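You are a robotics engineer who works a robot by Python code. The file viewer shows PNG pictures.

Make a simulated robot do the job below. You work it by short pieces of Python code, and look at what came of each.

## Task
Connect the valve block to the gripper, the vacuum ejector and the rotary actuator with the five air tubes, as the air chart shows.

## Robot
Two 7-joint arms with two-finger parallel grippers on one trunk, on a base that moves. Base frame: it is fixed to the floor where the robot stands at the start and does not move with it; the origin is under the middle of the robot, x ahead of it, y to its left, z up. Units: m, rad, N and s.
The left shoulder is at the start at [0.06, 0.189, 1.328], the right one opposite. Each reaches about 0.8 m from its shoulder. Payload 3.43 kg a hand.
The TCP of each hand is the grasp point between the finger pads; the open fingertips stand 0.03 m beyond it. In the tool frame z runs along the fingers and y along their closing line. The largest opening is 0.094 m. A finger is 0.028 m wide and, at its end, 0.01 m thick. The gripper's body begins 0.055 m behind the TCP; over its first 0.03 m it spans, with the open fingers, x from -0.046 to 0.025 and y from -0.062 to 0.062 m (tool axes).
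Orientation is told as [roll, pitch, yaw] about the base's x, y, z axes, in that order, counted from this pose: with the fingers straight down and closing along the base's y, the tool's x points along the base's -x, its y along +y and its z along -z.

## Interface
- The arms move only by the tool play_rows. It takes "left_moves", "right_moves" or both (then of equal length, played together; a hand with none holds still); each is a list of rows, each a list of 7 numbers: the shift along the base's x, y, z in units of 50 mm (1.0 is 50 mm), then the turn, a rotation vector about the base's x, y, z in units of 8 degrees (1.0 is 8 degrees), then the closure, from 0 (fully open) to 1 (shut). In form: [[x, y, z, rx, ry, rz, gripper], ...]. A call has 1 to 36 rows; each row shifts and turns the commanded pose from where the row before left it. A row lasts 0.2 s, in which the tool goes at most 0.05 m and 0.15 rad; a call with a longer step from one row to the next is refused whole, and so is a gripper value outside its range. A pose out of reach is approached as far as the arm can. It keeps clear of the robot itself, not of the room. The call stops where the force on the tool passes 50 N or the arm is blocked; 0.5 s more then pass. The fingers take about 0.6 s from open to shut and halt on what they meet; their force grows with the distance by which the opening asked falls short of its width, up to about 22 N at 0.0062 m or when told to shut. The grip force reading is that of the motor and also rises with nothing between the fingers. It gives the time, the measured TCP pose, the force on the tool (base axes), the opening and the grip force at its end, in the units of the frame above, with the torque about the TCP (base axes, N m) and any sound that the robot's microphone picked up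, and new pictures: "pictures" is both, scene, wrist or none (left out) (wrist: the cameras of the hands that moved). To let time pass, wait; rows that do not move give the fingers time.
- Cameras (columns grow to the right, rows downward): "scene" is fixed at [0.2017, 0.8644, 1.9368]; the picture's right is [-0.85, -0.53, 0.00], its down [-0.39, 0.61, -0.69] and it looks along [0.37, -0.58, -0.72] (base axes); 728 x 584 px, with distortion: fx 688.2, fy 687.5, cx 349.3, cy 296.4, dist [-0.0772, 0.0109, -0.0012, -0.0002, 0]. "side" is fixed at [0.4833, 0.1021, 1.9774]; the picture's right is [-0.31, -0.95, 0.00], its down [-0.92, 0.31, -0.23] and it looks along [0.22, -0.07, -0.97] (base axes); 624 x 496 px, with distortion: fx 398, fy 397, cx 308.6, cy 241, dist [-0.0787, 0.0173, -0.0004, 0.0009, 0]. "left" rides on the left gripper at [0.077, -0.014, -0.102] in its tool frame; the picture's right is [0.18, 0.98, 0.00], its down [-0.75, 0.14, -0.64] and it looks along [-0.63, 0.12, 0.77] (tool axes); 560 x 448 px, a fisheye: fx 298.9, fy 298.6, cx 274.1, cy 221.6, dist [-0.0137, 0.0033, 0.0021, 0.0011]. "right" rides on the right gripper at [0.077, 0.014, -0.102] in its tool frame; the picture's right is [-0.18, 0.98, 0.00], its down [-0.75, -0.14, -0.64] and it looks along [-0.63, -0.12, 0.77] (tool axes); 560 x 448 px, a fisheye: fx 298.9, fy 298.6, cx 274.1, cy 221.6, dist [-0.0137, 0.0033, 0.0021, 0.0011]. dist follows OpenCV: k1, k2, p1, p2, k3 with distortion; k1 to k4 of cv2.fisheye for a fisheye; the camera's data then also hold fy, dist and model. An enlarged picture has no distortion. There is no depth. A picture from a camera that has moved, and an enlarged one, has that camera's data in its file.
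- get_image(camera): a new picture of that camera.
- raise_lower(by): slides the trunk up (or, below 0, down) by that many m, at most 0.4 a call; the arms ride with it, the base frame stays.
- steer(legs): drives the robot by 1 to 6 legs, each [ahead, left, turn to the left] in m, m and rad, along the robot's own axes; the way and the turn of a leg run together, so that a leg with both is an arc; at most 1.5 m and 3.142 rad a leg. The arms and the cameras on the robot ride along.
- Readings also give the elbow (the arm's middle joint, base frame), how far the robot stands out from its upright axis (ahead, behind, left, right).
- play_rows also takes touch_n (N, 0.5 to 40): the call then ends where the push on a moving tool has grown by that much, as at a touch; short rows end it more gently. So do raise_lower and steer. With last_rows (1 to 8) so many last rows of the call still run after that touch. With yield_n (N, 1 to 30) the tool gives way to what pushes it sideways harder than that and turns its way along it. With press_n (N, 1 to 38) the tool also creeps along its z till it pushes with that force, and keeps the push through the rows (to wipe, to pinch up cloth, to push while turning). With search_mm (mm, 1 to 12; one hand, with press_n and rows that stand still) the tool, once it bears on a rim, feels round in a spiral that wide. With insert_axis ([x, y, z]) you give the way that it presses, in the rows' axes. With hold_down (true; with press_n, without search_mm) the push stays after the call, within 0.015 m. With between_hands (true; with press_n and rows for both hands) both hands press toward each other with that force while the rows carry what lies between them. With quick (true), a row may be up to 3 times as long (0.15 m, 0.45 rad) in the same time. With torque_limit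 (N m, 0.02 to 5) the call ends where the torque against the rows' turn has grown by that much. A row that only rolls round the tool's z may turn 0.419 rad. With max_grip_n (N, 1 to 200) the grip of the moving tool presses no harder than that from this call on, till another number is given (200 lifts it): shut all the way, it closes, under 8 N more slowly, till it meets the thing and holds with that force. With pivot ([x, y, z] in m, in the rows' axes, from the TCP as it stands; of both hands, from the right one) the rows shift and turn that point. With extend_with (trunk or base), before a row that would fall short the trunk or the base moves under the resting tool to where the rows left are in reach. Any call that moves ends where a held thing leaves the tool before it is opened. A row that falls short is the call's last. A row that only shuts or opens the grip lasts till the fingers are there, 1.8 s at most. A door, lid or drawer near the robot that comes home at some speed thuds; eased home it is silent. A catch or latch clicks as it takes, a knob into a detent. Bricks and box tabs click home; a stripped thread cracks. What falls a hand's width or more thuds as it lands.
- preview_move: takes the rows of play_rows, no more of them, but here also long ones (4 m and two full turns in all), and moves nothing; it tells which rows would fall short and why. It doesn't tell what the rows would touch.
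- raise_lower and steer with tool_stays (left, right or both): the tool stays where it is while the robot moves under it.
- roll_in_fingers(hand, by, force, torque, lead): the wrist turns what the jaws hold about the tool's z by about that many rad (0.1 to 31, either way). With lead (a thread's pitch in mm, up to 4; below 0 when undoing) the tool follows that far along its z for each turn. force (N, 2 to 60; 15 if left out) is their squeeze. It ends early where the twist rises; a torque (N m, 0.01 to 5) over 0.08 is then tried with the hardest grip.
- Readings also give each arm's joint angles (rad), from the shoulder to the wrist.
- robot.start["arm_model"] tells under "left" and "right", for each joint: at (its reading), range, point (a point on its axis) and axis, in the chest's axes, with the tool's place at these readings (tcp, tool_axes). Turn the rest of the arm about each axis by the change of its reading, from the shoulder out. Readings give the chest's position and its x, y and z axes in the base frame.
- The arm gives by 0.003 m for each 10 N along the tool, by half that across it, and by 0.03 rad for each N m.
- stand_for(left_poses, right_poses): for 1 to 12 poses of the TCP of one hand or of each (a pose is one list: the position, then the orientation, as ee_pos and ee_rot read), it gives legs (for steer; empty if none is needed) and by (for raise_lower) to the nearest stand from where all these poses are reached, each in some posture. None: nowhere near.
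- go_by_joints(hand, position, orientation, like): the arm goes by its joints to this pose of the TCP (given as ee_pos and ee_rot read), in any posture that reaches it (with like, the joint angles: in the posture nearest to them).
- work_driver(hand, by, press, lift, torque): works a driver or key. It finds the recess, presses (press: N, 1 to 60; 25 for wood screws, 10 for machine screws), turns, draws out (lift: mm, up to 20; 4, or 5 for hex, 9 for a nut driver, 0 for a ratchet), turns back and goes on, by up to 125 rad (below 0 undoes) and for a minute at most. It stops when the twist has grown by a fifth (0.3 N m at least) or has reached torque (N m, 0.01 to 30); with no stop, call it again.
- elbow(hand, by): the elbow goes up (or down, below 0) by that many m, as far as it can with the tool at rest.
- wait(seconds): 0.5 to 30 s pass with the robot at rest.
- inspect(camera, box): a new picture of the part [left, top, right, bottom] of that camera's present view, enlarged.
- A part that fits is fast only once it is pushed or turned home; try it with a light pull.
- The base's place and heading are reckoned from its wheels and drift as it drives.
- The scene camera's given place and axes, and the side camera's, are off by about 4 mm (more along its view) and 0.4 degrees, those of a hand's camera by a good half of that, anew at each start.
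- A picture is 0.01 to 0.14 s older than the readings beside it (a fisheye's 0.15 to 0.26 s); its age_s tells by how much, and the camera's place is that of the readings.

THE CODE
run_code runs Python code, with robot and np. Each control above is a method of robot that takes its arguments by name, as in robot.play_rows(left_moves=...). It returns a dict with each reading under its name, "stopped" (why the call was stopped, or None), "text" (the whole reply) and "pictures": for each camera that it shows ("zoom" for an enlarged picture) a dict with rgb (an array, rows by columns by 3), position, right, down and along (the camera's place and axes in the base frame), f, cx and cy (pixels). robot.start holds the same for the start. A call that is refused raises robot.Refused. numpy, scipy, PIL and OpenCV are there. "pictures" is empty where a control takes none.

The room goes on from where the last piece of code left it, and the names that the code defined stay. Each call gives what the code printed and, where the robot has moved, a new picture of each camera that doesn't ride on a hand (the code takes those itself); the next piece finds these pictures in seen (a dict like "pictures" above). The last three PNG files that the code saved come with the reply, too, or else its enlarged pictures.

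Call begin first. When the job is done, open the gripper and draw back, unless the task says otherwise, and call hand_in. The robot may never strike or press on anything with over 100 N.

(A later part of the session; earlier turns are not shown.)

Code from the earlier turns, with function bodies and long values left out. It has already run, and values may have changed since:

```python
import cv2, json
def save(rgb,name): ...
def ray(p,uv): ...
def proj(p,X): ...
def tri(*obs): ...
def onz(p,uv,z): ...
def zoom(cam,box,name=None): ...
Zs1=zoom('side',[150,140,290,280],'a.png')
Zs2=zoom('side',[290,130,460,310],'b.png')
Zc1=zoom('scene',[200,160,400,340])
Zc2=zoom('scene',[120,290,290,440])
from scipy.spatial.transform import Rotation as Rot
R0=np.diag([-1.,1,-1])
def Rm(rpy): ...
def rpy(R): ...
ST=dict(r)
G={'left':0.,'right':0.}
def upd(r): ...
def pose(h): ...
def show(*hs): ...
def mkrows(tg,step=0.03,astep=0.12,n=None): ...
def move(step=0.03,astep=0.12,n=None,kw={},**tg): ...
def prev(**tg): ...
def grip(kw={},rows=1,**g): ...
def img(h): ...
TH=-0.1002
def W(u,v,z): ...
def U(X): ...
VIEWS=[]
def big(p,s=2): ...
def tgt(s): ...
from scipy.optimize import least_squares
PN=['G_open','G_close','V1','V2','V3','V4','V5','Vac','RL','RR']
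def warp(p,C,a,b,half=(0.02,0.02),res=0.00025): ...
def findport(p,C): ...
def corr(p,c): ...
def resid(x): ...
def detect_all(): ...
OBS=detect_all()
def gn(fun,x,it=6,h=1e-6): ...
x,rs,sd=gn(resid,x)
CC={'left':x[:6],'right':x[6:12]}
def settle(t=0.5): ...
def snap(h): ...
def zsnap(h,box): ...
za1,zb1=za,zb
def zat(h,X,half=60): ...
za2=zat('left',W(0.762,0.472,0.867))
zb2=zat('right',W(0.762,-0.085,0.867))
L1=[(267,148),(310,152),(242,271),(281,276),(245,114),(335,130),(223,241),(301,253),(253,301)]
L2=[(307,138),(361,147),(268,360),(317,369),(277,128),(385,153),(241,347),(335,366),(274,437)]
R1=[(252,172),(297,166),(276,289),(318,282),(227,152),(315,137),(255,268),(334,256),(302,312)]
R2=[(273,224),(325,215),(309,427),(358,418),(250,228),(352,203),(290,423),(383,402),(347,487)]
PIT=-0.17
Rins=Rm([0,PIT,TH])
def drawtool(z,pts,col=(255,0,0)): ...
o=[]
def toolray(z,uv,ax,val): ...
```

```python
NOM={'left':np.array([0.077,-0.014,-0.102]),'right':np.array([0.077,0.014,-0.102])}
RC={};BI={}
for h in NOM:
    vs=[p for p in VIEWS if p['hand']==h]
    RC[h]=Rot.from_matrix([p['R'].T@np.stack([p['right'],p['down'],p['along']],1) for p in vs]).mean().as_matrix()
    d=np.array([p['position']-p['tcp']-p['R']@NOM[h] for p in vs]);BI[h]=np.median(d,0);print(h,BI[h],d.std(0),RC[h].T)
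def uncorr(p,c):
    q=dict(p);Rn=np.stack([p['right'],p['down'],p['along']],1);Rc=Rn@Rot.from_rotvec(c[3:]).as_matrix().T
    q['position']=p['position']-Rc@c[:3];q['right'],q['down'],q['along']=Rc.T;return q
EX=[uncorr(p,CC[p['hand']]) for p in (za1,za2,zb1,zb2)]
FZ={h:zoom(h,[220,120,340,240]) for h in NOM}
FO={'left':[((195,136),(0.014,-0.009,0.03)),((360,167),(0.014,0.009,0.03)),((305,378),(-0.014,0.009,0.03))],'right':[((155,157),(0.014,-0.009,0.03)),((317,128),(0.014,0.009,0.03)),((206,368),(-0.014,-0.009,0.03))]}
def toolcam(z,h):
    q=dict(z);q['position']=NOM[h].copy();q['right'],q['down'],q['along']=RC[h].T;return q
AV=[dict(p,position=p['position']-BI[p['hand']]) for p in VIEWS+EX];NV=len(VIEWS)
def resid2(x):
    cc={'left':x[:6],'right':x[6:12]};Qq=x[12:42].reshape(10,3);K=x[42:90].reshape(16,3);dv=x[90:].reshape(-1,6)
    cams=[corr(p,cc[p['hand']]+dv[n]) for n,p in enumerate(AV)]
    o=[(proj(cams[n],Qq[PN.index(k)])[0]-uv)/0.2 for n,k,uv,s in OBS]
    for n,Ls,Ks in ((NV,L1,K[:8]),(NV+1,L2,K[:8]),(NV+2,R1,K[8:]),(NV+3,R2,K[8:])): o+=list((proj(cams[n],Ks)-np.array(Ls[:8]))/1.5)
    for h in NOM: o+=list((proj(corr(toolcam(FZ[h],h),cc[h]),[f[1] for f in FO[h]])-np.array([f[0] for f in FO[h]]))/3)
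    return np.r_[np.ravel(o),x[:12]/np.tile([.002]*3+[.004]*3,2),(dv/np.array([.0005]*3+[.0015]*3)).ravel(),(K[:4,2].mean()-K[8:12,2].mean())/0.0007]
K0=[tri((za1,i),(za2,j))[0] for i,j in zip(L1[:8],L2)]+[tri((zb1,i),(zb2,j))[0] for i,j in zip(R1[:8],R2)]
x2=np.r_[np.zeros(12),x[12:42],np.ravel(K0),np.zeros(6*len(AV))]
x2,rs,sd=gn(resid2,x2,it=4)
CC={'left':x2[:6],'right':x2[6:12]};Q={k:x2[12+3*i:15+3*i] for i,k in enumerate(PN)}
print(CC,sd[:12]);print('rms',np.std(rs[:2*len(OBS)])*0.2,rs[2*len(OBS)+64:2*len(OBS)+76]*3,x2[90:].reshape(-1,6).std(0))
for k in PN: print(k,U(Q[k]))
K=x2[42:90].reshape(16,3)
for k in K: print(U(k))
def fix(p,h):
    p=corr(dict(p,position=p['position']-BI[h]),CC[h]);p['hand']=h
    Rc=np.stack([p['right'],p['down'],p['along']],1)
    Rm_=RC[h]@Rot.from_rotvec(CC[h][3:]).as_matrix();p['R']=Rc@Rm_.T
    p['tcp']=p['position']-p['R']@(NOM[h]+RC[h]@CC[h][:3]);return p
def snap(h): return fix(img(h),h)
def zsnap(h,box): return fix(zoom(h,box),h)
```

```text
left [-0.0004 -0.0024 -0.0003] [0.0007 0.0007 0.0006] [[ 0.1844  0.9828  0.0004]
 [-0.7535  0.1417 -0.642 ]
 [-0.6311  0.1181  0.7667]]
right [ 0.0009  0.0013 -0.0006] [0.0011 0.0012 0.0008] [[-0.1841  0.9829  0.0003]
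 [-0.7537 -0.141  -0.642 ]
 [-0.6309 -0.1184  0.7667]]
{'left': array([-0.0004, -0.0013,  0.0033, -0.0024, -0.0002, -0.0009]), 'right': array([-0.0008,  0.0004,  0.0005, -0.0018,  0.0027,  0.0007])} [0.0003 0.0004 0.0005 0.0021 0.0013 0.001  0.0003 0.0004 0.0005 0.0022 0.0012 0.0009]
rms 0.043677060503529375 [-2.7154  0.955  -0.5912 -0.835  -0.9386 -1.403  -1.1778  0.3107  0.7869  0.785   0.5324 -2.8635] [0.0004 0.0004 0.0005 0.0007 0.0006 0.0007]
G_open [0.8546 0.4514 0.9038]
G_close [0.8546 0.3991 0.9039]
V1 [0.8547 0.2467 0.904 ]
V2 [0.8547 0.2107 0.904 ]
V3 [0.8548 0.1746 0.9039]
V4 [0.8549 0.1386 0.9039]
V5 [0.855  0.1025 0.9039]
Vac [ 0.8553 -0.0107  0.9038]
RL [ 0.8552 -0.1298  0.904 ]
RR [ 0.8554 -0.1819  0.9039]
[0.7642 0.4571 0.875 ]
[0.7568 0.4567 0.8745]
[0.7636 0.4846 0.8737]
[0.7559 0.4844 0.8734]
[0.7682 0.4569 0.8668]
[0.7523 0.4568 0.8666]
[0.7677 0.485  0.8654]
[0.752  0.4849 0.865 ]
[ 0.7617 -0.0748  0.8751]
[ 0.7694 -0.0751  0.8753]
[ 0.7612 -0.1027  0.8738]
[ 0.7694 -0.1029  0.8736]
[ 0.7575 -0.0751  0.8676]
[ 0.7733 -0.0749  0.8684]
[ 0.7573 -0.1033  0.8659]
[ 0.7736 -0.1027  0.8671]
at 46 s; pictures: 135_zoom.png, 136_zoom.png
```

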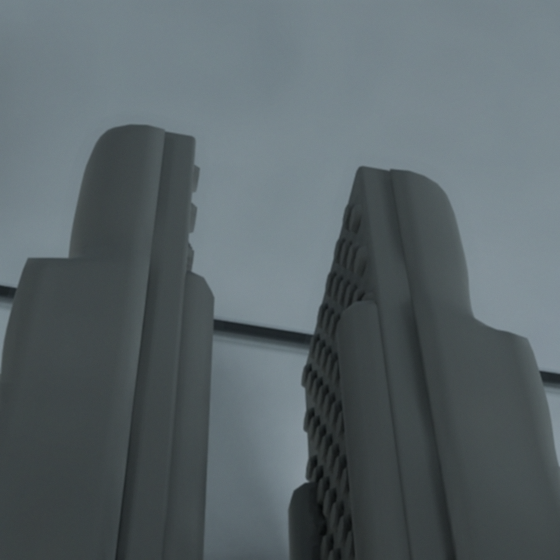

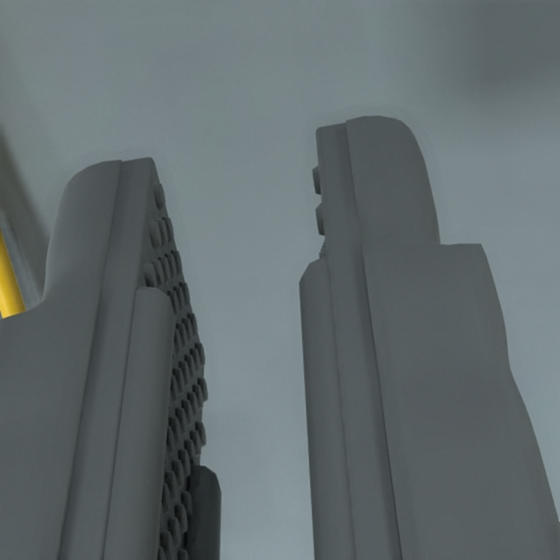

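```python
def cpose(*hs):
    settle()
    for h in hs:
        p=snap(h);ST[h+'_ee_pos']=p['tcp'];ST[h+'_ee_rot']=rpy(p['R'])
def move(step=0.03,astep=0.12,n=None,kw={},**tg):
    rows=mkrows(tg,step,astep,n)
    N=len(next(iter(rows.values())))
    for i in range(0,N,36):
        r=upd(robot.play_rows(**{k:v[i:i+36] for k,v in rows.items()},**kw))
        if r['stopped']: print('STOPPED',r['stopped']);break
    for h,t in tg.items():
        if t[0] is not None and np.linalg.norm(pose(h)[0]-t[0])>0.006 and not r['stopped']: print('SHORT',h,pose(h)[0]-t[0], r['text'][:300])
    return r
def fine(tol=0.0005,it=2,**tg):
    for i in range(it+1):
        cpose(*tg)
        e={h:(np.linalg.norm(pose(h)[0]-t[0]),np.linalg.norm(Rot.from_matrix(t[1]@pose(h)[1].T).as_rotvec())) for h,t in tg.items()}
        if i==it or all(a<tol and b<0.006 for a,b in e.values()): break
        move(step=0.01,**tg)
    print('fine',{h:np.round(v,4) for h,v in e.items()})
def shift(h,d,step=0.01,**kw):
    return move(step=step,kw=kw,**{h:(pose(h)[0]+np.array(d),None)})
def pickpose(c,d,z):
    d=np.array([d[0],d[1],0]);d=d/np.linalg.norm(d);p=np.array(c)-0.008*d;p[2]=z
    return p,Rm([0,PIT,np.arctan2(d[1],d[0])])
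cL=K[:8].mean(0);dL=K[[2,3,6,7]].mean(0)-K[[0,1,4,5]].mean(0)
cR=K[8:].mean(0);dR=K[[10,11,14,15]].mean(0)-K[[8,9,12,13]].mean(0)
G['left']=G['right']=0.62
move(left=pickpose(cL,dL,0.93),right=pickpose(cR,dR,0.93))
move(left=pickpose(cL,dL,0.902),right=pickpose(cR,dR,0.902),step=0.01)
fine(left=pickpose(cL,dL,0.902),right=pickpose(cR,dR,0.902))
for h in ('left','right'):
    r=shift(h,[0,0,-0.013],step=0.001,touch_n=2.5);print(r['text'][:200]);cpose(h);show(h)
za=zsnap('left',[220,110,340,230]);zb=zsnap('right',[220,110,340,230]);save(np.hstack([za['rgb'],zb['rgb']]),'a.png')
```

```text
fine {'left': array([0.0023, 0.0113]), 'right': array([0.0015, 0.0067])}
STOPPED stopped in row 13 (left hand): the force on the tool changed by as much as was asked; the commanded pose now lies on the row's line, as far along as the tool got
clock: 54.1
left_ee_pos: [0.8012, 0.3834, 0.8919]
left_ee_rot: [0.0, -0.177, 1.498]
left_force: [0.3, 0.3, 0.7]
left_torque: [-0.01, 0.01, -0.04]
left_grip_width: 0.0359
left_gripper_force: 0.1
left_j
left pos [0.8015 0.3829 0.8928] rot [ 0.0003 -0.1759  1.4995] F [0.2 0.7 1.1] T [0.01 0.01 0.02] w 0.0359 gf 0.0 q [ 0.27  1.11  0.94  0.5  -0.32  0.57  1.6 ]
 stopped None chest [0.2812, 0.0924, 1.3339] t 54.6
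STOPPED stopped in row 14 (right hand): the force on the tool changed by as much as was asked; the commanded pose now lies on the row's line, as far along as the tool got
clock: 57.9
left_ee_pos: [0.8012, 0.3833, 0.8919]
left_ee_rot: [0.0, -0.177, 1.498]
left_force: [-0.1, 0.3, 0.3]
left_torque: [0.0, 0.04, 0.0]
left_grip_width: 0.0359
left_gripper_force: 0.0
left_join
right pos [ 0.7526 -0.1587  0.8915] rot [-0.0018 -0.1769 -1.6777] F [-0.3 -0.5  0.4] T [0.01 0.02 0.01] w 0.0353 gf 0.1 q [-0.06  1.08  0.94  0.58 -0.32  0.58  1.91]
 stopped None chest [0.2812, 0.0923, 1.3339] t 58.4
at 58 s; pictures: scene, side, a.png
```

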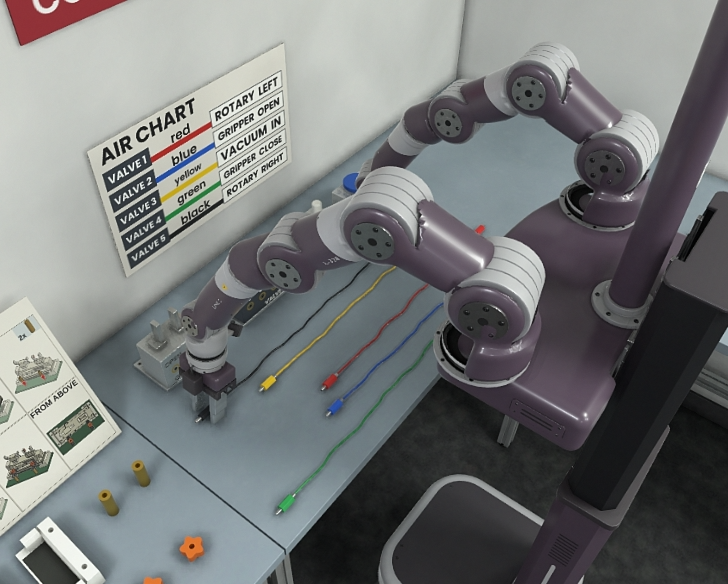

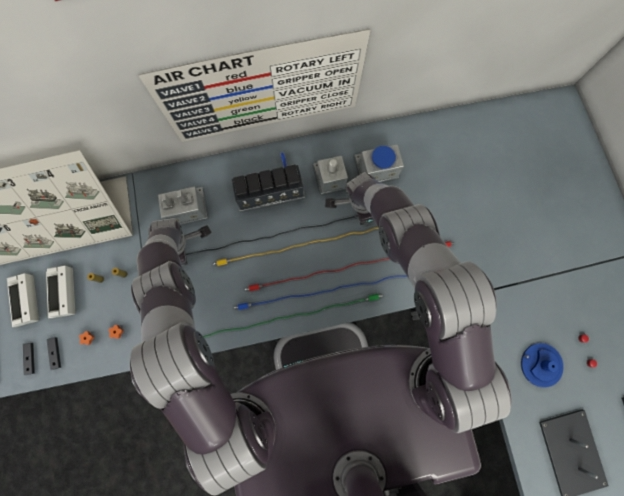

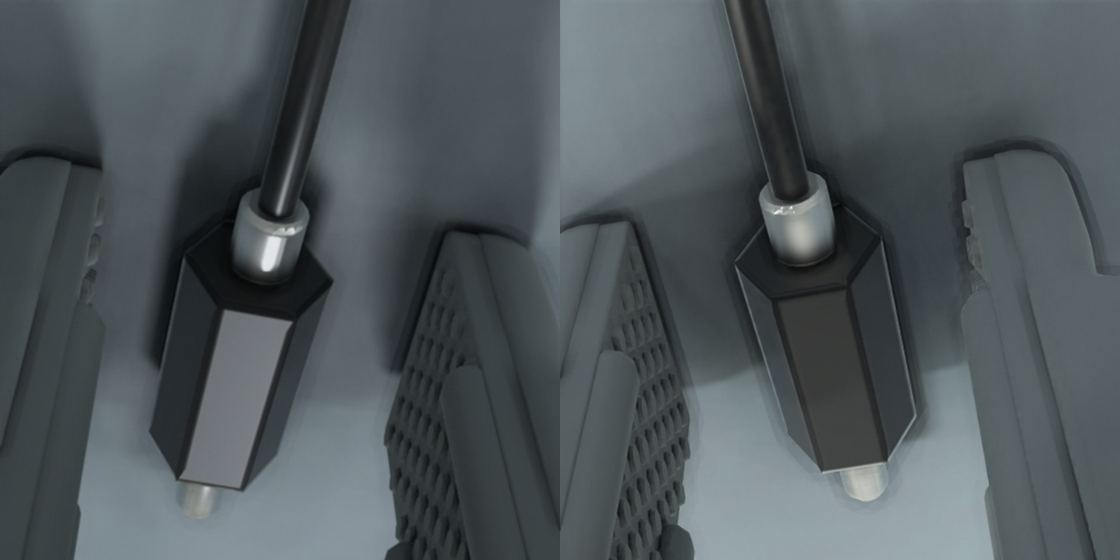

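```python
move(left=(pose('left')[0]+[0,0,0.0005],None),right=(pose('right')[0]+[0,0,0.0005],None))
grip(left=0.78,right=0.78);grip(left=1,right=1);settle();show()
za=zsnap('left',[220,110,340,230]);zb=zsnap('right',[220,110,340,230]);save(np.hstack([za['rgb'],zb['rgb']]),'a.png')
move(left=(pose('left')[0]+W(-0.005,-0.02,0.05),None),right=(pose('right')[0]+W(-0.005,0.02,0.05),None),step=0.01);settle();show()
za3=zsnap('left',[220,110,340,230]);zb3=zsnap('right',[220,110,340,230]);save(np.hstack([za3['rgb'],zb3['rgb']]),'b.png')
```

```text
left pos [0.8022 0.3824 0.893 ] rot [ 0.002 -0.176  1.496] F [0.4 0.9 0. ] T [-0.01  0.02  0.01] w 0.0151 gf 21.6 q [ 0.27  1.12  0.94  0.5  -0.32  0.57  1.6 ]
right pos [ 0.7541 -0.1553  0.8933] rot [-0.006 -0.176 -1.68 ] F [ 1.2  0.1 -0.4] T [-0.03  0.01  0.  ] w 0.0153 gf 21.8 q [-0.06  1.08  0.94  0.58 -0.32  0.58  1.91]
 stopped None chest [0.2813, 0.0924, 1.3339] t 60.6
STOPPED stopped in row 6 (left hand): the held thing left the tool; the commanded pose is now the measured one
left pos [0.7953 0.3636 0.9435] rot [ 0.004 -0.176  1.499] F [ 0.4 -0.4 -0.8] T [0.   0.   0.02] w 0.0 gf 17.5 q [ 0.23  0.86  1.06  0.63 -0.32  0.58  1.64]
right pos [ 0.7487 -0.1352  0.9424] rot [-0.005 -0.175 -1.68 ] F [-0.2 -0.2  0.5] T [ 0.01 -0.02  0.02] w 0.0153 gf 21.6 q [-0.1   0.86  1.03  0.7  -0.31  0.6   1.94]
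 stopped None chest [0.2812, 0.0924, 1.3339] t 63.0
at 63 s; pictures: scene, side, a.png, b.png
```

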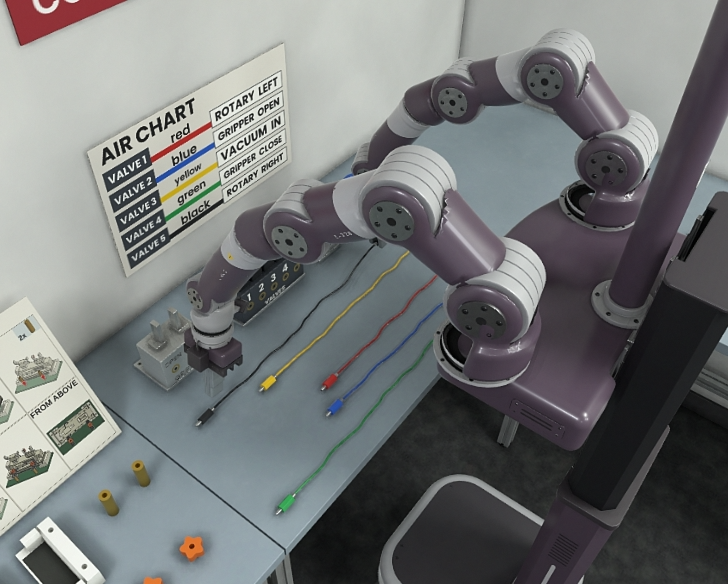

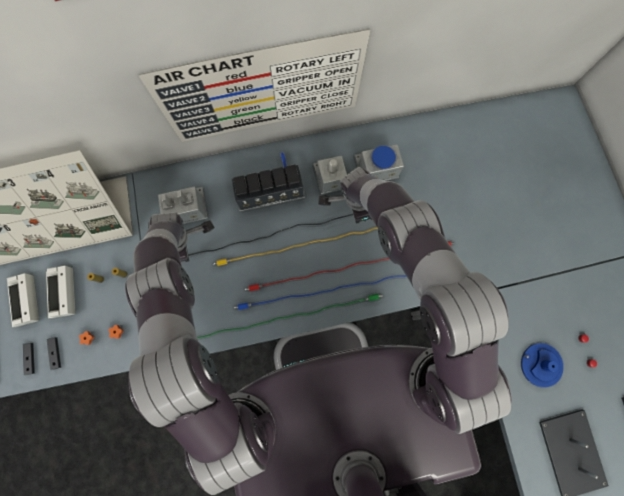

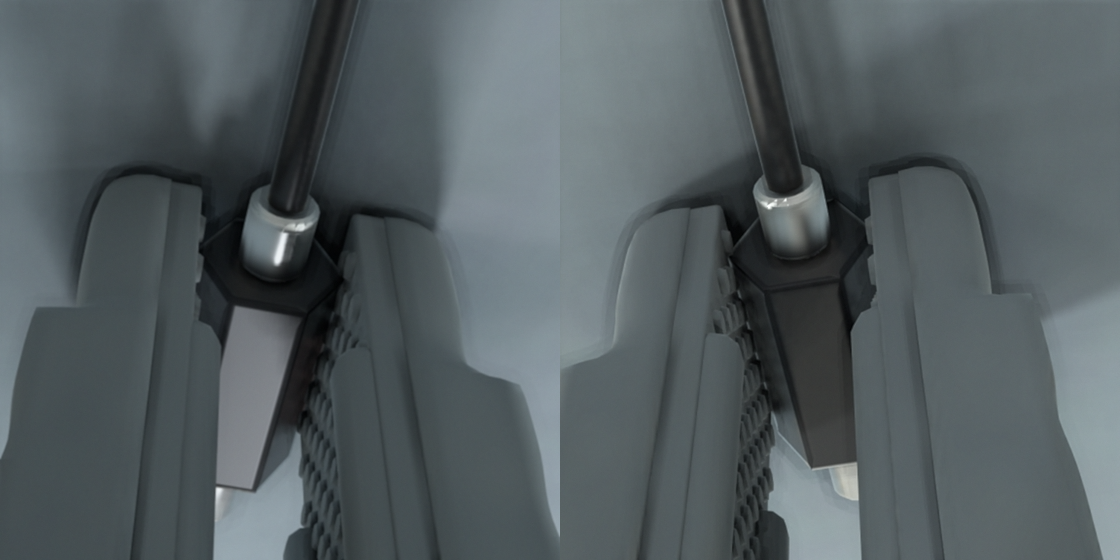

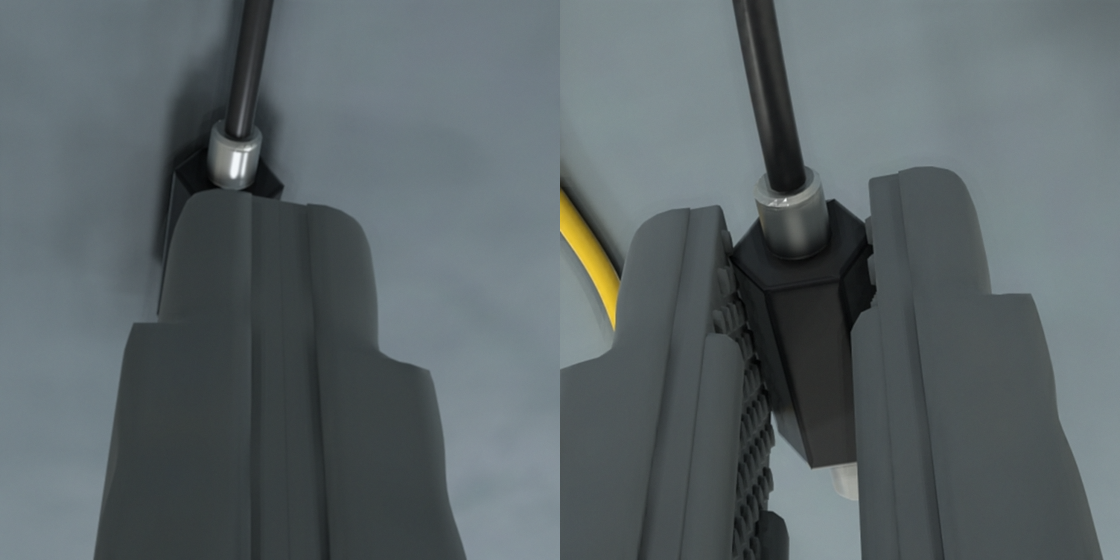

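```python
RH=0.008;BL=0.028
def hexpts(RH=0.008,BL=0.028):
    # plug frame: x toward tip, y to its left, z up; a=rear b=front ; t top, s side, u under; m = -y (picture left), p = +y
    D={}
    for e,x in (('a',-BL/2),('b',BL/2)):
        for n,(y,z) in dict(tm=(-.5,.866),tp=(.5,.866),sm=(-1,0),sp=(1,0),um=(-.5,-.866),up=(.5,-.866)).items(): D[e+n]=np.array([x,y*RH,z*RH])
    return D
HX=hexpts()
def fitplug(obs,c0,R0_):
    def f(x):
        R=Rot.from_rotvec(x[3:]).as_matrix()@R0_
        return np.concatenate([(proj(z,[x[:3]+R@HX[k] for k in d])-np.array(list(d.values()))).ravel() for z,d in obs])
    s=least_squares(f,np.r_[c0,0,0,0],x_scale=[.001]*3+[.05]*3)
    return s.x[:3],Rot.from_rotvec(s.x[3:]).as_matrix()@R0_,np.std(s.fun)
def intool(z,d,pit=None):
    pit=PIT if pit is None else pit
    Rp=z['R']@R0@Rot.from_euler('y',-pit).as_matrix()
    c,R,e=fitplug([(z,d)],z['tcp']+z['R']@np.array([-0.003,0,0.026]),Rp)
    print('tool c',z['R'].T@(c-z['tcp']),'axis',z['R'].T@R[:,0],'world',U(c),'rpy',Rot.from_matrix(R).as_euler('xyz'),'err',round(e,2));return c,R
preL=dict(atm=(220,308),atp=(294,319),btm=(179,480),btp=(243,491),asm=(185,251),asp=(333,281),bsm=(150,431),bsp=(276,454))
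preR=dict(atm=(214,298),atp=(289,287),btm=(262,472),btp=(326,461),asm=(175,260),asp=(322,235),bsm=(230,433),bsp=(357,413))
intool(za,preL);intool(zb,preR)
intool(za,dict(atm=(232,305),atp=(303,314),btp=(254,490),asm=(203,248),asp=(343,279)))
intool(zb,dict(atm=(203,292),atp=(281,282),btm=(251,468),asm=(172,254),asp=(305,227),aup=(273,200)))
nm=['atm','atp','btm','btp','asm','asp','bsm','bsp']
for pa,A,pb,B,c,yw in ((EX[0],L1,EX[1],L2,cL,1.47),(EX[2],R1,EX[3],R2,cR,-1.67)):
    for ob in ([(fix(pa,pa['hand']),dict(zip(nm,A)))],[(fix(pb,pb['hand']),dict(zip(nm,B)))]):
        c_,R_,e=fitplug(ob,c,Rot.from_euler('z',yw).as_matrix());print(U(c_),Rot.from_matrix(R_).as_euler('xyz'),e)
grip(left=0.62);settle()
z=zsnap('left',[220,90,340,210]);save(z['rgb'],'a.png')
```

```text
tool c [-0.005  -0.001   0.0272] axis [-0.9812 -0.0146  0.1925] world [0.7612 0.4721 0.8664] rpy [0.0104 0.0173 1.4851] err 1.39
tool c [-0.0032  0.0009  0.0262] axis [-0.9798  0.0104  0.1993] world [ 0.7659 -0.0893  0.8662] rpy [ 0.0072  0.0251 -1.6696] err 0.94
tool c [-0.0062  0.0007  0.0298] axis [-0.9855 -0.0088  0.1693] world [0.7594 0.4737 0.864 ] rpy [ 0.0492 -0.0062  1.4909] err 2.48
tool c [-0.0046 -0.0005  0.0296] axis [-0.9857 -0.0007  0.1676] world [ 0.7644 -0.0912  0.8632] rpy [-0.0117 -0.0072 -1.6805] err 3.05
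[0.7602 0.4716 0.8646] [-0.0226  0.0482  1.4862] 1.3599562617009362
[0.7597 0.4712 0.8648] [ 0.0014 -0.0059  1.4897] 1.0196482040930406
[ 0.7649 -0.0905  0.8658] [ 0.0105  0.0404 -1.6696] 0.8233067195465265
[ 0.7659 -0.0889  0.8654] [ 0.015  -0.01   -1.6742] 1.0715405058704803
at 64 s; pictures: scene, side, a.png
```

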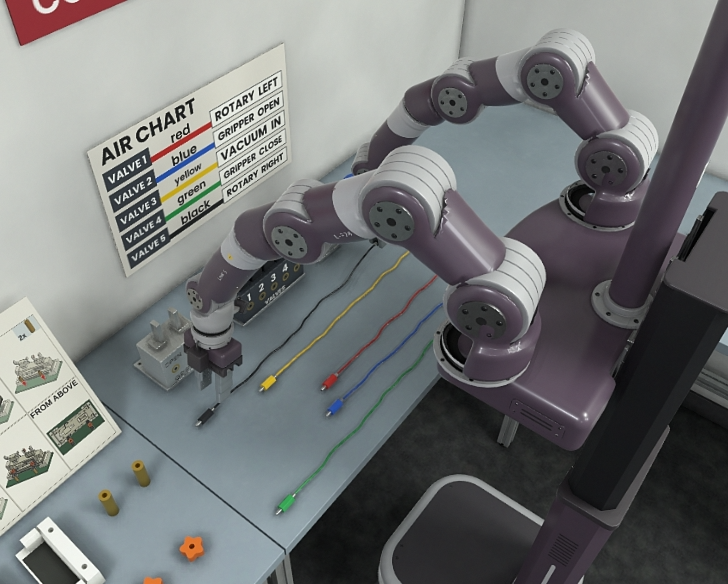

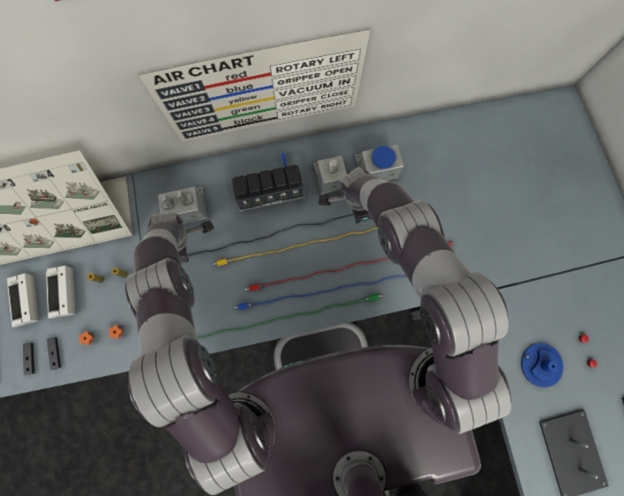

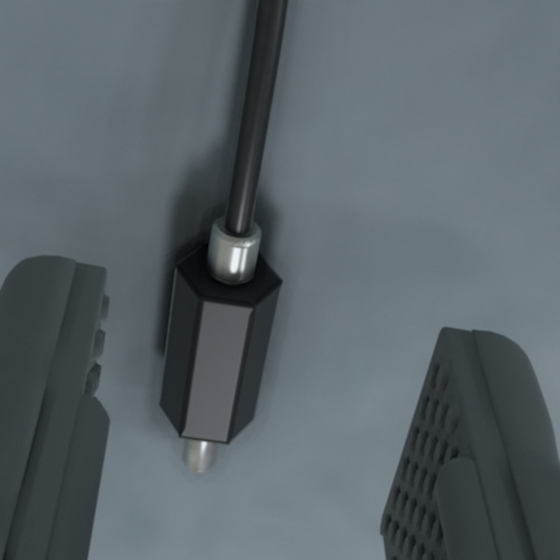

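```python
for k,o in {'jaw1':((Zc2,(172,126)),(Zs1,(113,203))),'jaw2':((Zc2,(238,75)),(Zs1,(170,192))),'sil':((Zc1,(419,138)),(Zs2,(196,95))),'disc':((Zc1,(548,68)),(Zs2,(334,74))),'sol1':((Zc1,(167,406)),(Zs1,(372,197))),'sol5':((Zc1,(354,255)),(Zs1,(594,150)))}.items():
    X,e=tri(*o);print(k,U(X)-[0.864,0,0],np.round(e,4))
for pit in (0,-0.04):
  for h,vs in (('left',(0.451,0.247,0.10)),('right',(0.21,0.139,-0.184))):
    for v in vs: print(pit,h,v,prev(**{h:(W(0.842,v,0.927),Rm([0,pit,TH]))})[:300])
```

```text
jaw1 [0.0344 0.4467 1.0046] [0.0034 0.0034]
jaw2 [0.0348 0.4046 1.0037] [0.0039 0.0039]
sil [ 0.0315 -0.01    0.9969] [0.0036 0.0036]
disc [ 0.0349 -0.157   0.9681] [0.0026 0.0026]
sol1 [0.0103 0.2613 0.9686] [0.002 0.002]
sol5 [0.0099 0.0862 0.9708] [0.002 0.002]
0 left 0.451 every row is in reach
0 left 0.247 every row is in reach
0 left 0.1 every row is in reach
0 right 0.21 right hand would fall short: row 11, 12 (row 11: joint 6 at its end (1 is at the shoulder); short by 0.013 m and 0.07 rad; no clear posture reaches the last pose from here; it does with the base 0.1 m ahead and 0.0 to the left; it does with the tool turned by [0.332, -0.401, 0.0] rad about the base 
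0 right 0.139 every row is in reach
0 right -0.184 every row is in reach
-0.04 left 0.451 every row is in reach
-0.04 left 0.247 every row is in reach
-0.04 left 0.1 every row is in reach
-0.04 right 0.21 right hand would fall short: row 11, 12 (row 11: joint 6 at its end (1 is at the shoulder); short by 0.007 m and 0.035 rad; no clear posture reaches the last pose from here; it does with the base 0.1 m ahead and 0.0 to the left; it does with the tool turned by [0.332, -0.401, 0.017] rad about the ba
-0.04 right 0.139 every row is in reach
-0.04 right -0.184 every row is in reach
at 64 s; pictures: scene, side
```

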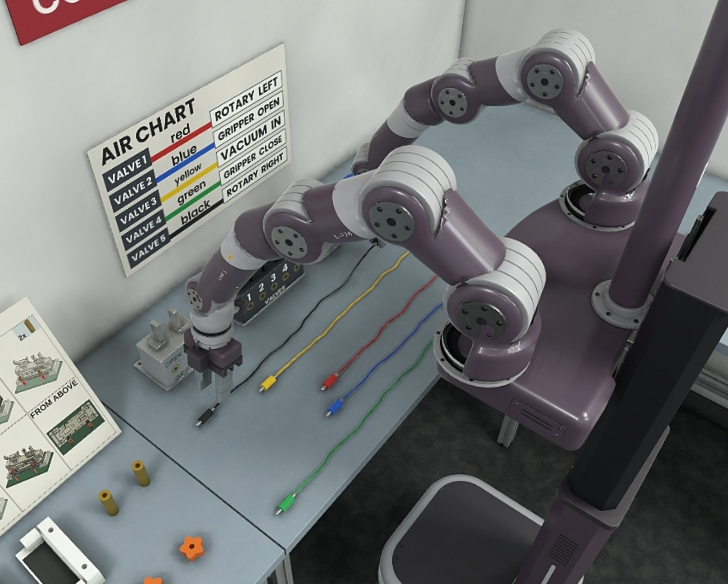

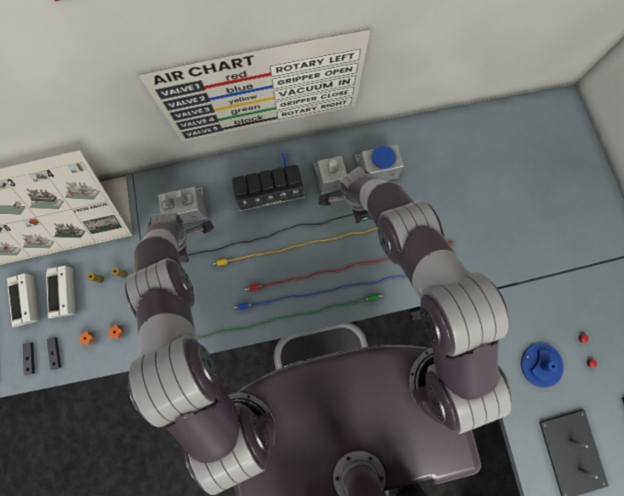

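```python
cpose('right');p=pose('right')[0].copy();p[2]=0.8935
move(right=(p+W(0,-0.012,0),None),step=0.01);grip(right=0.62)
cpose('right','left')
PIT=0.0
cR2=pose('right')[0]+W(0,-0.008,0)
move(right=(pose('right')[0]+[0,0,0.02],None))
move(left=pickpose(cL,dL,0.912),right=pickpose(cR2,dR,0.912));settle();show()
za=zsnap('left',[220,80,340,200]);zb=zsnap('right',[220,80,340,200]);save(np.hstack([za['rgb'],zb['rgb']]),'a.png')
zoom('scene',[150,310,270,440],'b.png')
```

```text
left pos [0.8025 0.3836 0.91  ] rot [-0.005  0.002  1.494] F [-0.4 -0.5 -0.4] T [-0.03  0.01 -0.01] w 0.0359 gf 0.1 q [0.35 1.07 0.89 0.57 0.   0.61 1.24]
right pos [ 0.7498 -0.1481  0.9116] rot [ 0.006 -0.002 -1.67 ] F [-0.1  0.7  0.2] T [-0.03 -0.02  0.01] w 0.0355 gf 0.1 q [ 0.    0.96  0.97  0.7  -0.    0.5   1.57]
 stopped None chest [0.2814, 0.0926, 1.3339] t 69.4
at 69 s; pictures: scene, side, a.png, b.png
```

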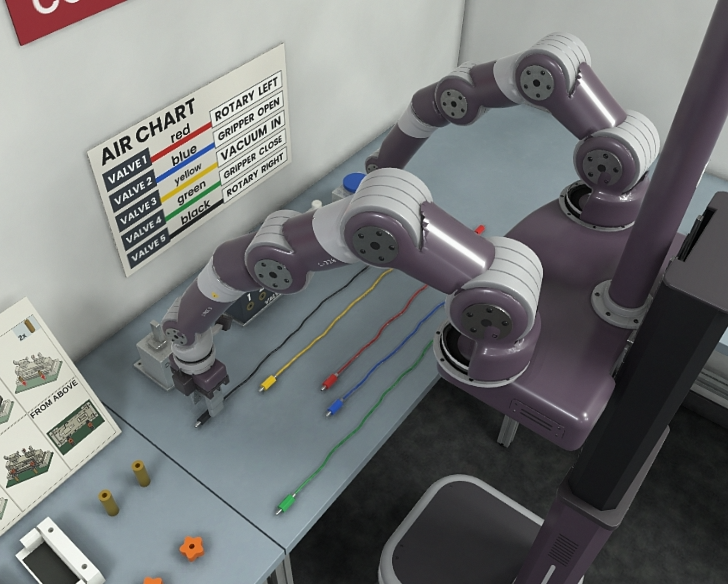

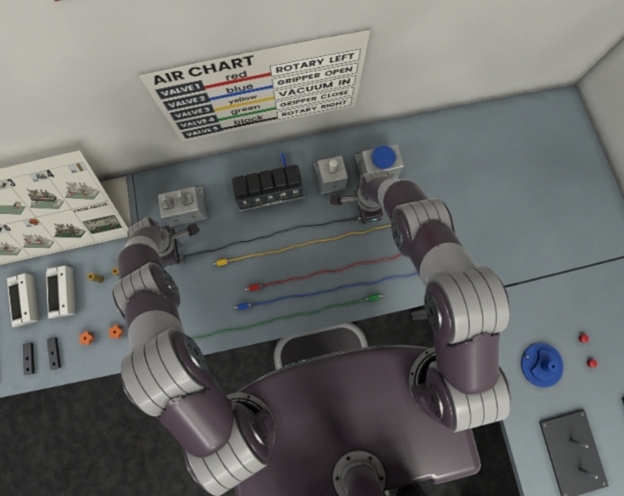

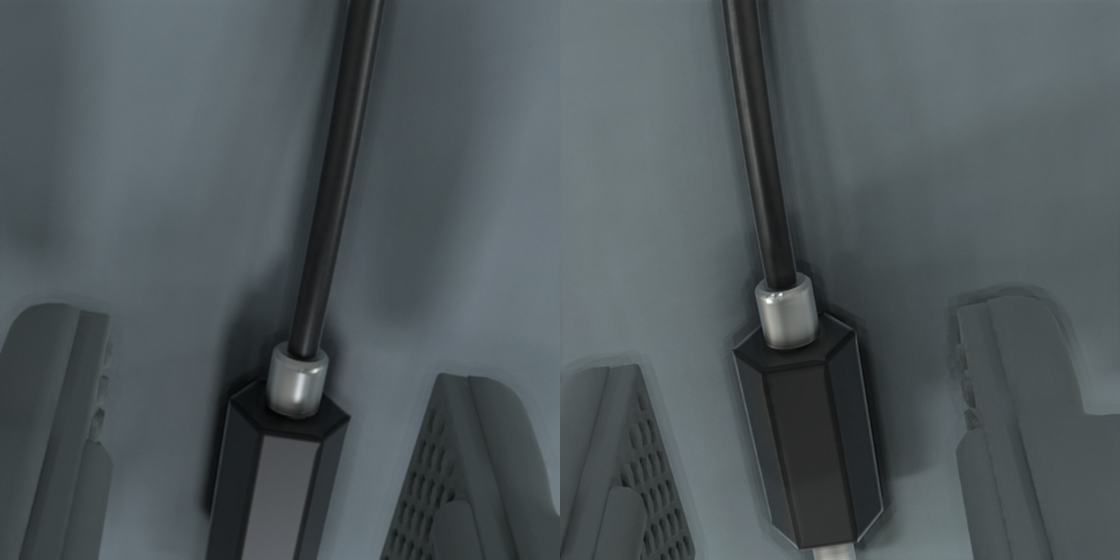

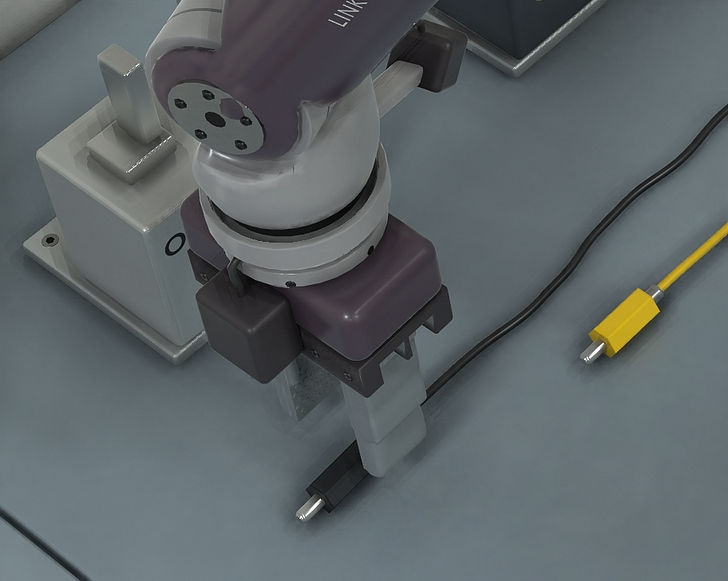

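```python
ZT=0.8595;ZP=ZT+0.007
def flatfit(obs,c0,yaw0):
    def f(x):
        R=Rot.from_euler('z',x[2]).as_matrix();c=np.array([x[0],x[1],ZP])
        return np.concatenate([(proj(z,[c+R@HX[k] for k in d])-np.array(list(d.values()))).ravel() for z,d in obs])
    s=least_squares(f,np.r_[c0[:2],yaw0],x_scale=[.001,.001,.05])
    c=np.array([s.x[0],s.x[1],ZP]);print('plug',U(c),'yaw',round(s.x[2],3),'err',round(np.std(s.fun),1))
    return c,np.array([np.cos(s.x[2]),np.sin(s.x[2]),0])
cL,dL=flatfit([(za,dict(atm=(260,431),atp=(319,438),asm=(229,402),asp=(350,416))),(z,dict(zip(nm,[(202,300),(254,307),(181,437),(229,443),(174,267),(283,281),(160,404),(254,416)])))],cL,1.47)
cR,dR=flatfit([(zb,dict(zip(nm,[(201,367),(264,361),(237,548),(293,543),(173,350),(298,332),(210,523),(323,507)])))],cR,-1.67)
OFF=0.004
def pickpose(c,d,z):
    d=np.array([d[0],d[1],0]);d=d/np.linalg.norm(d);p=np.array(c)-OFF*d;p[2]=z
    return p,Rm([0,PIT,np.arctan2(d[1],d[0])])
cpose('left','right')
move(left=pickpose(cL,dL,0.897),right=pickpose(cR,dR,0.897),step=0.005)
cpose('left','right')
for h,c,d in (('left',cL,dL),('right',cR,dR)):
    print(h,U(pose(h)[0]-pickpose(c,d,0.897)[0]),ST[h+'_ee_rot'])
    r=shift(h,[0,0,-0.011],step=0.001,touch_n=3.5);cpose(h);show(h)
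za=zsnap('left',[220,110,340,230]);zb=zsnap('right',[220,110,340,230]);save(np.hstack([za['rgb'],zb['rgb']]),'a.png')
```

```text
plug [0.755  0.4782 0.8665] yaw 1.558 err 3.6
plug [ 0.7579 -0.0816  0.8665] yaw -1.704 err 2.0
left [-0.0036  0.0009 -0.0003] [0.0016 0.0045 1.5581]
STOPPED stopped in row 10 (left hand): the force on the tool changed by as much as was asked; the commanded pose now lies on the row's line, as far along as the tool got
left pos [0.7961 0.397  0.8899] rot [0.0005 0.0046 1.5591] F [-1.5  0.5  0.2] T [-0.02  0.03  0.  ] w 0.0359 gf 0.0 q [0.38 1.15 0.86 0.53 0.01 0.6  1.28]
 stopped None chest [0.2811, 0.0925, 1.3339] t 75.0
right [0.0006 0.0027 0.0001] [-0.003, 0.0, -1.7]
STOPPED stopped in row 12 (right hand): the force on the tool changed by as much as was asked; the commanded pose now lies on the row's line, as far along as the tool got
right pos [ 0.7476 -0.1515  0.8902] rot [-0.0027  0.0001 -1.7026] F [-0.4  0.4  0.4] T [ 0.03  0.   -0.02] w 0.0355 gf 0.0 q [0.01 1.06 0.93 0.65 0.   0.5  1.59]
 stopped None chest [0.2812, 0.0924, 1.3339] t 78.3
at 78 s; pictures: scene, side, a.png
```

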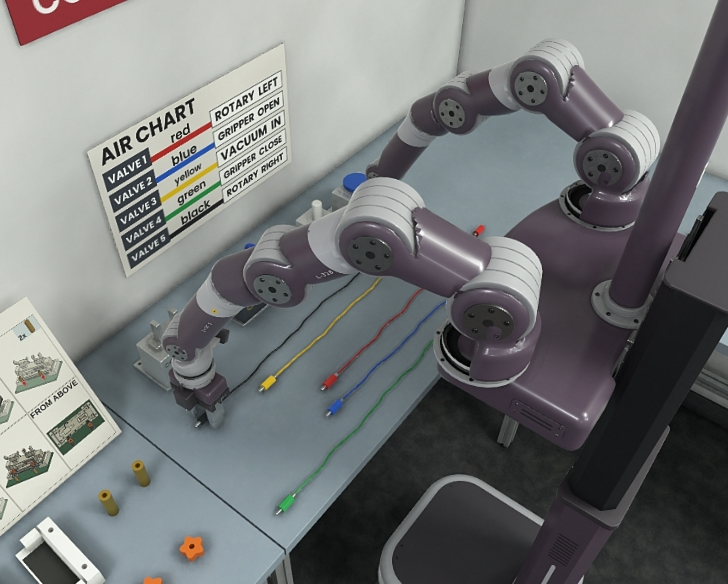

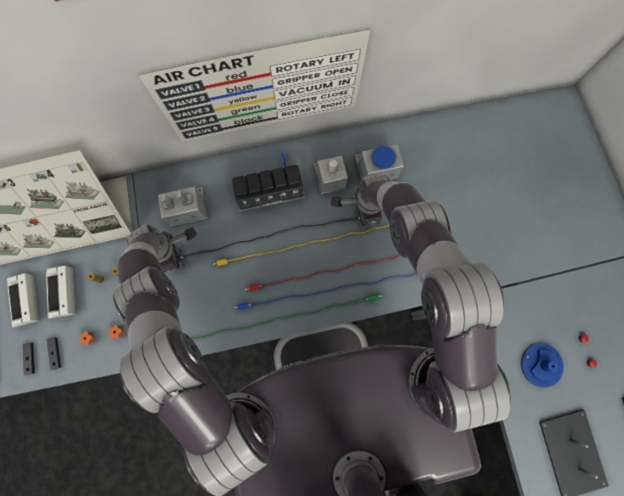

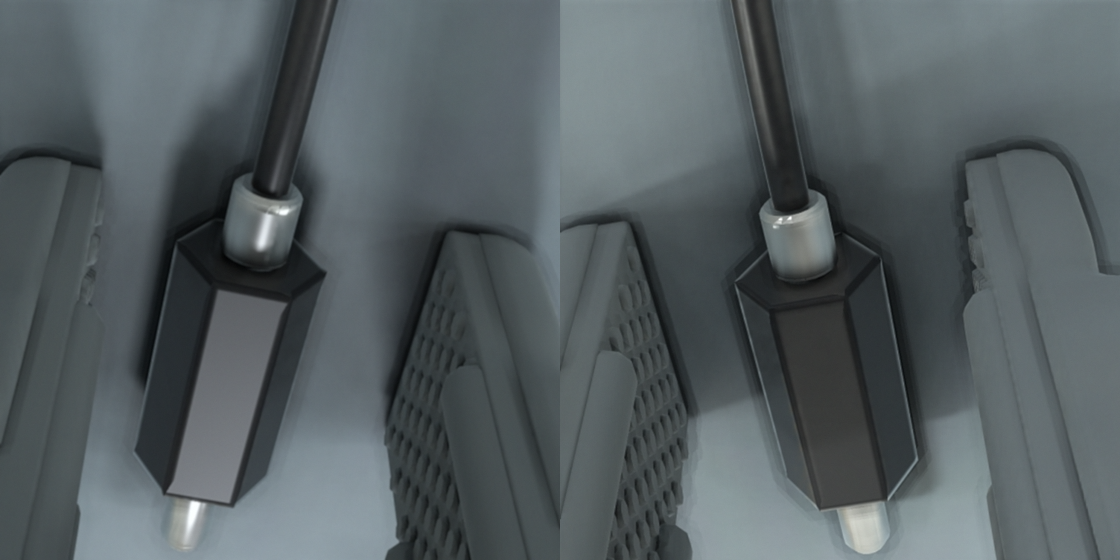

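```python
grip(left=0.78,right=0.78);grip(left=1,right=1);settle();show()
za=zsnap('left',[220,110,340,230]);zb=zsnap('right',[220,110,340,230]);save(np.hstack([za['rgb'],zb['rgb']]),'a.png')
move(left=(pose('left')[0]+W(0,-0.003,0.012),None),right=(pose('right')[0]+W(0,0.003,0.012),None),step=0.003);settle(2);show()
za3=zsnap('left',[220,110,340,230]);zb3=zsnap('right',[220,110,340,230]);save(np.hstack([za3['rgb'],zb3['rgb']]),'b.png')
```

```text
left pos [0.7961 0.3975 0.8904] rot [0.005 0.005 1.56 ] F [0.5 0.1 1.2] T [-0.01 -0.03  0.  ] w 0.0147 gf 21.9 q [0.38 1.15 0.86 0.53 0.01 0.6  1.27]
right pos [ 0.7483 -0.15    0.8902] rot [-0.003  0.    -1.7  ] F [ 0.5 -0.1  1.1] T [-0.03 -0.01 -0.03] w 0.015 gf 22.3 q [0.01 1.06 0.93 0.65 0.   0.5  1.59]
 stopped None chest [0.2811, 0.0925, 1.3339] t 80.0
left pos [0.796  0.3938 0.9019] rot [0.005 0.005 1.56 ] F [ 0.3  0.2 -0.1] T [0.02 0.   0.03] w 0.0147 gf 22.1 q [0.37 1.1  0.88 0.56 0.01 0.6  1.28]
right pos [ 0.7475 -0.1473  0.9013] rot [-0.005  0.    -1.7  ] F [-0.5  0.2 -0.4] T [ 0.01 -0.02 -0.01] w 0.015 gf 21.3 q [0.   1.01 0.95 0.68 0.   0.51 1.6 ]
 stopped None chest [0.2813, 0.0925, 1.3339] t 83.3
at 83 s; pictures: scene, side, a.png, b.png
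```

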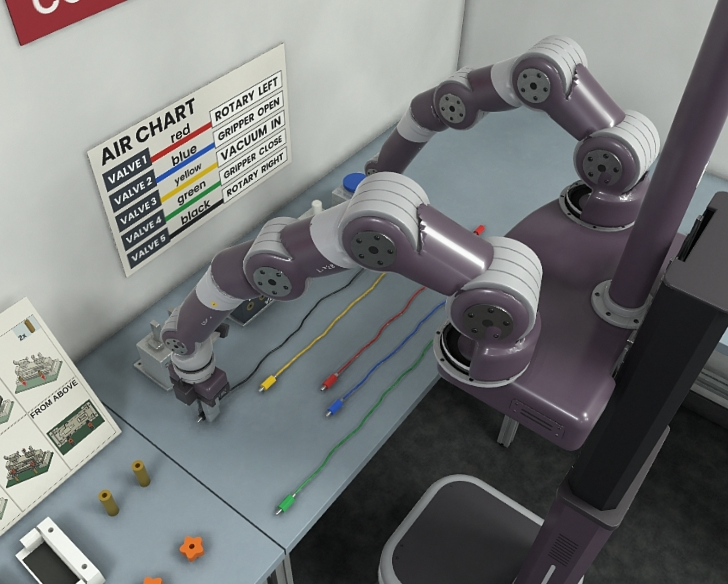

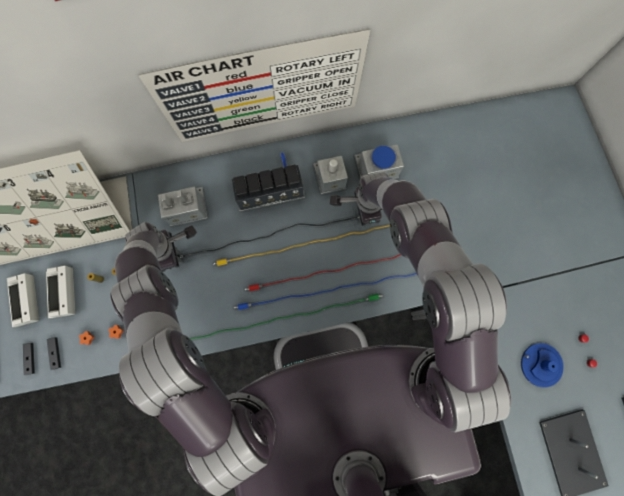

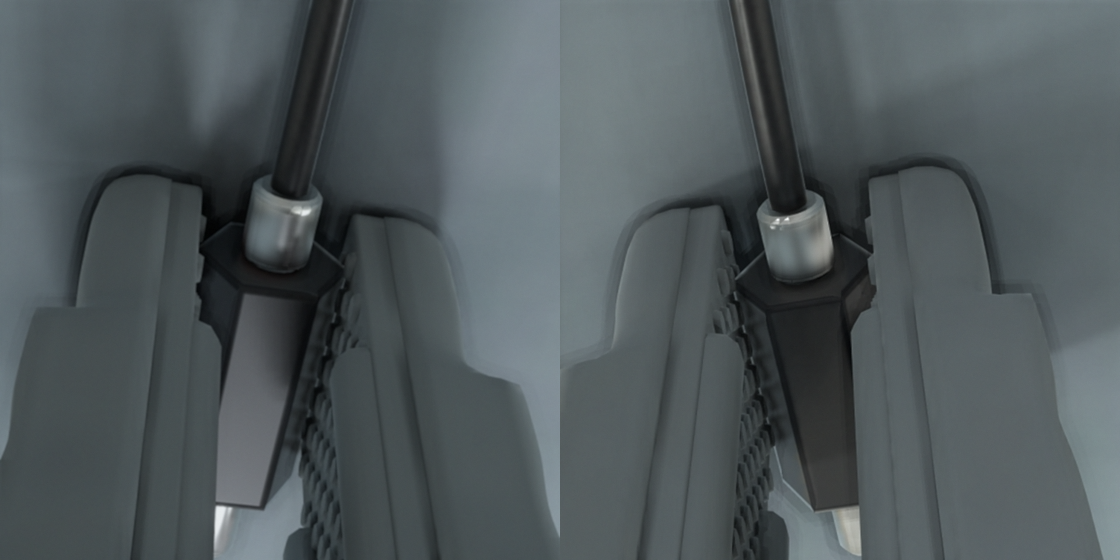

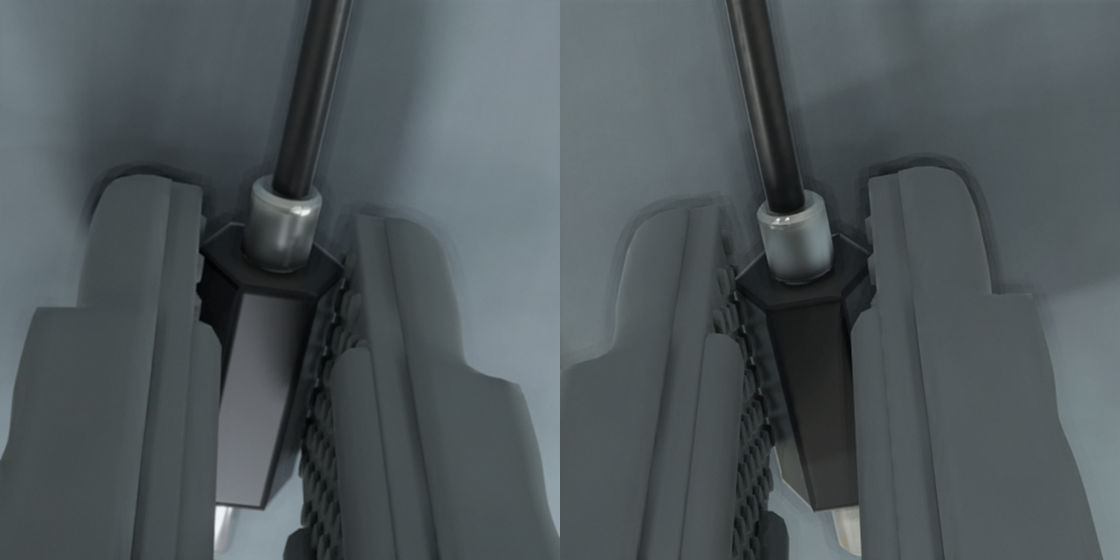

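```python
move(left=(W(0.75,0.44,0.96),Rm([0,0,TH+1.45])),right=(W(0.755,-0.085,0.96),Rm([0,0,TH-1.45])),step=0.012)
move(left=(W(0.74,0.27,0.98),Rm([0,0,TH+0.7])),right=(W(0.74,-0.14,0.98),Rm([0,0,TH-0.7])),step=0.015,astep=0.07);settle();show()
```

```text
left pos [0.765  0.1943 0.9799] rot [-0.004  0.003  0.594] F [-0.1  0.1  0.6] T [ 0.    0.05 -0.01] w 0.0147 gf 21.9 q [-0.09  0.62  1.12  0.86  0.01  0.54  0.77]
right pos [ 0.7216 -0.2156  0.9795] rot [-0.003  0.008 -0.804] F [-0.8  0.  -0.2] T [0.05 0.02 0.02] w 0.015 gf 21.9 q [0.17 0.66 1.03 0.91 0.   0.54 0.53]
 stopped None chest [0.2794, 0.0896, 1.3306] t 88.7
at 89 s; pictures: scene, side
```

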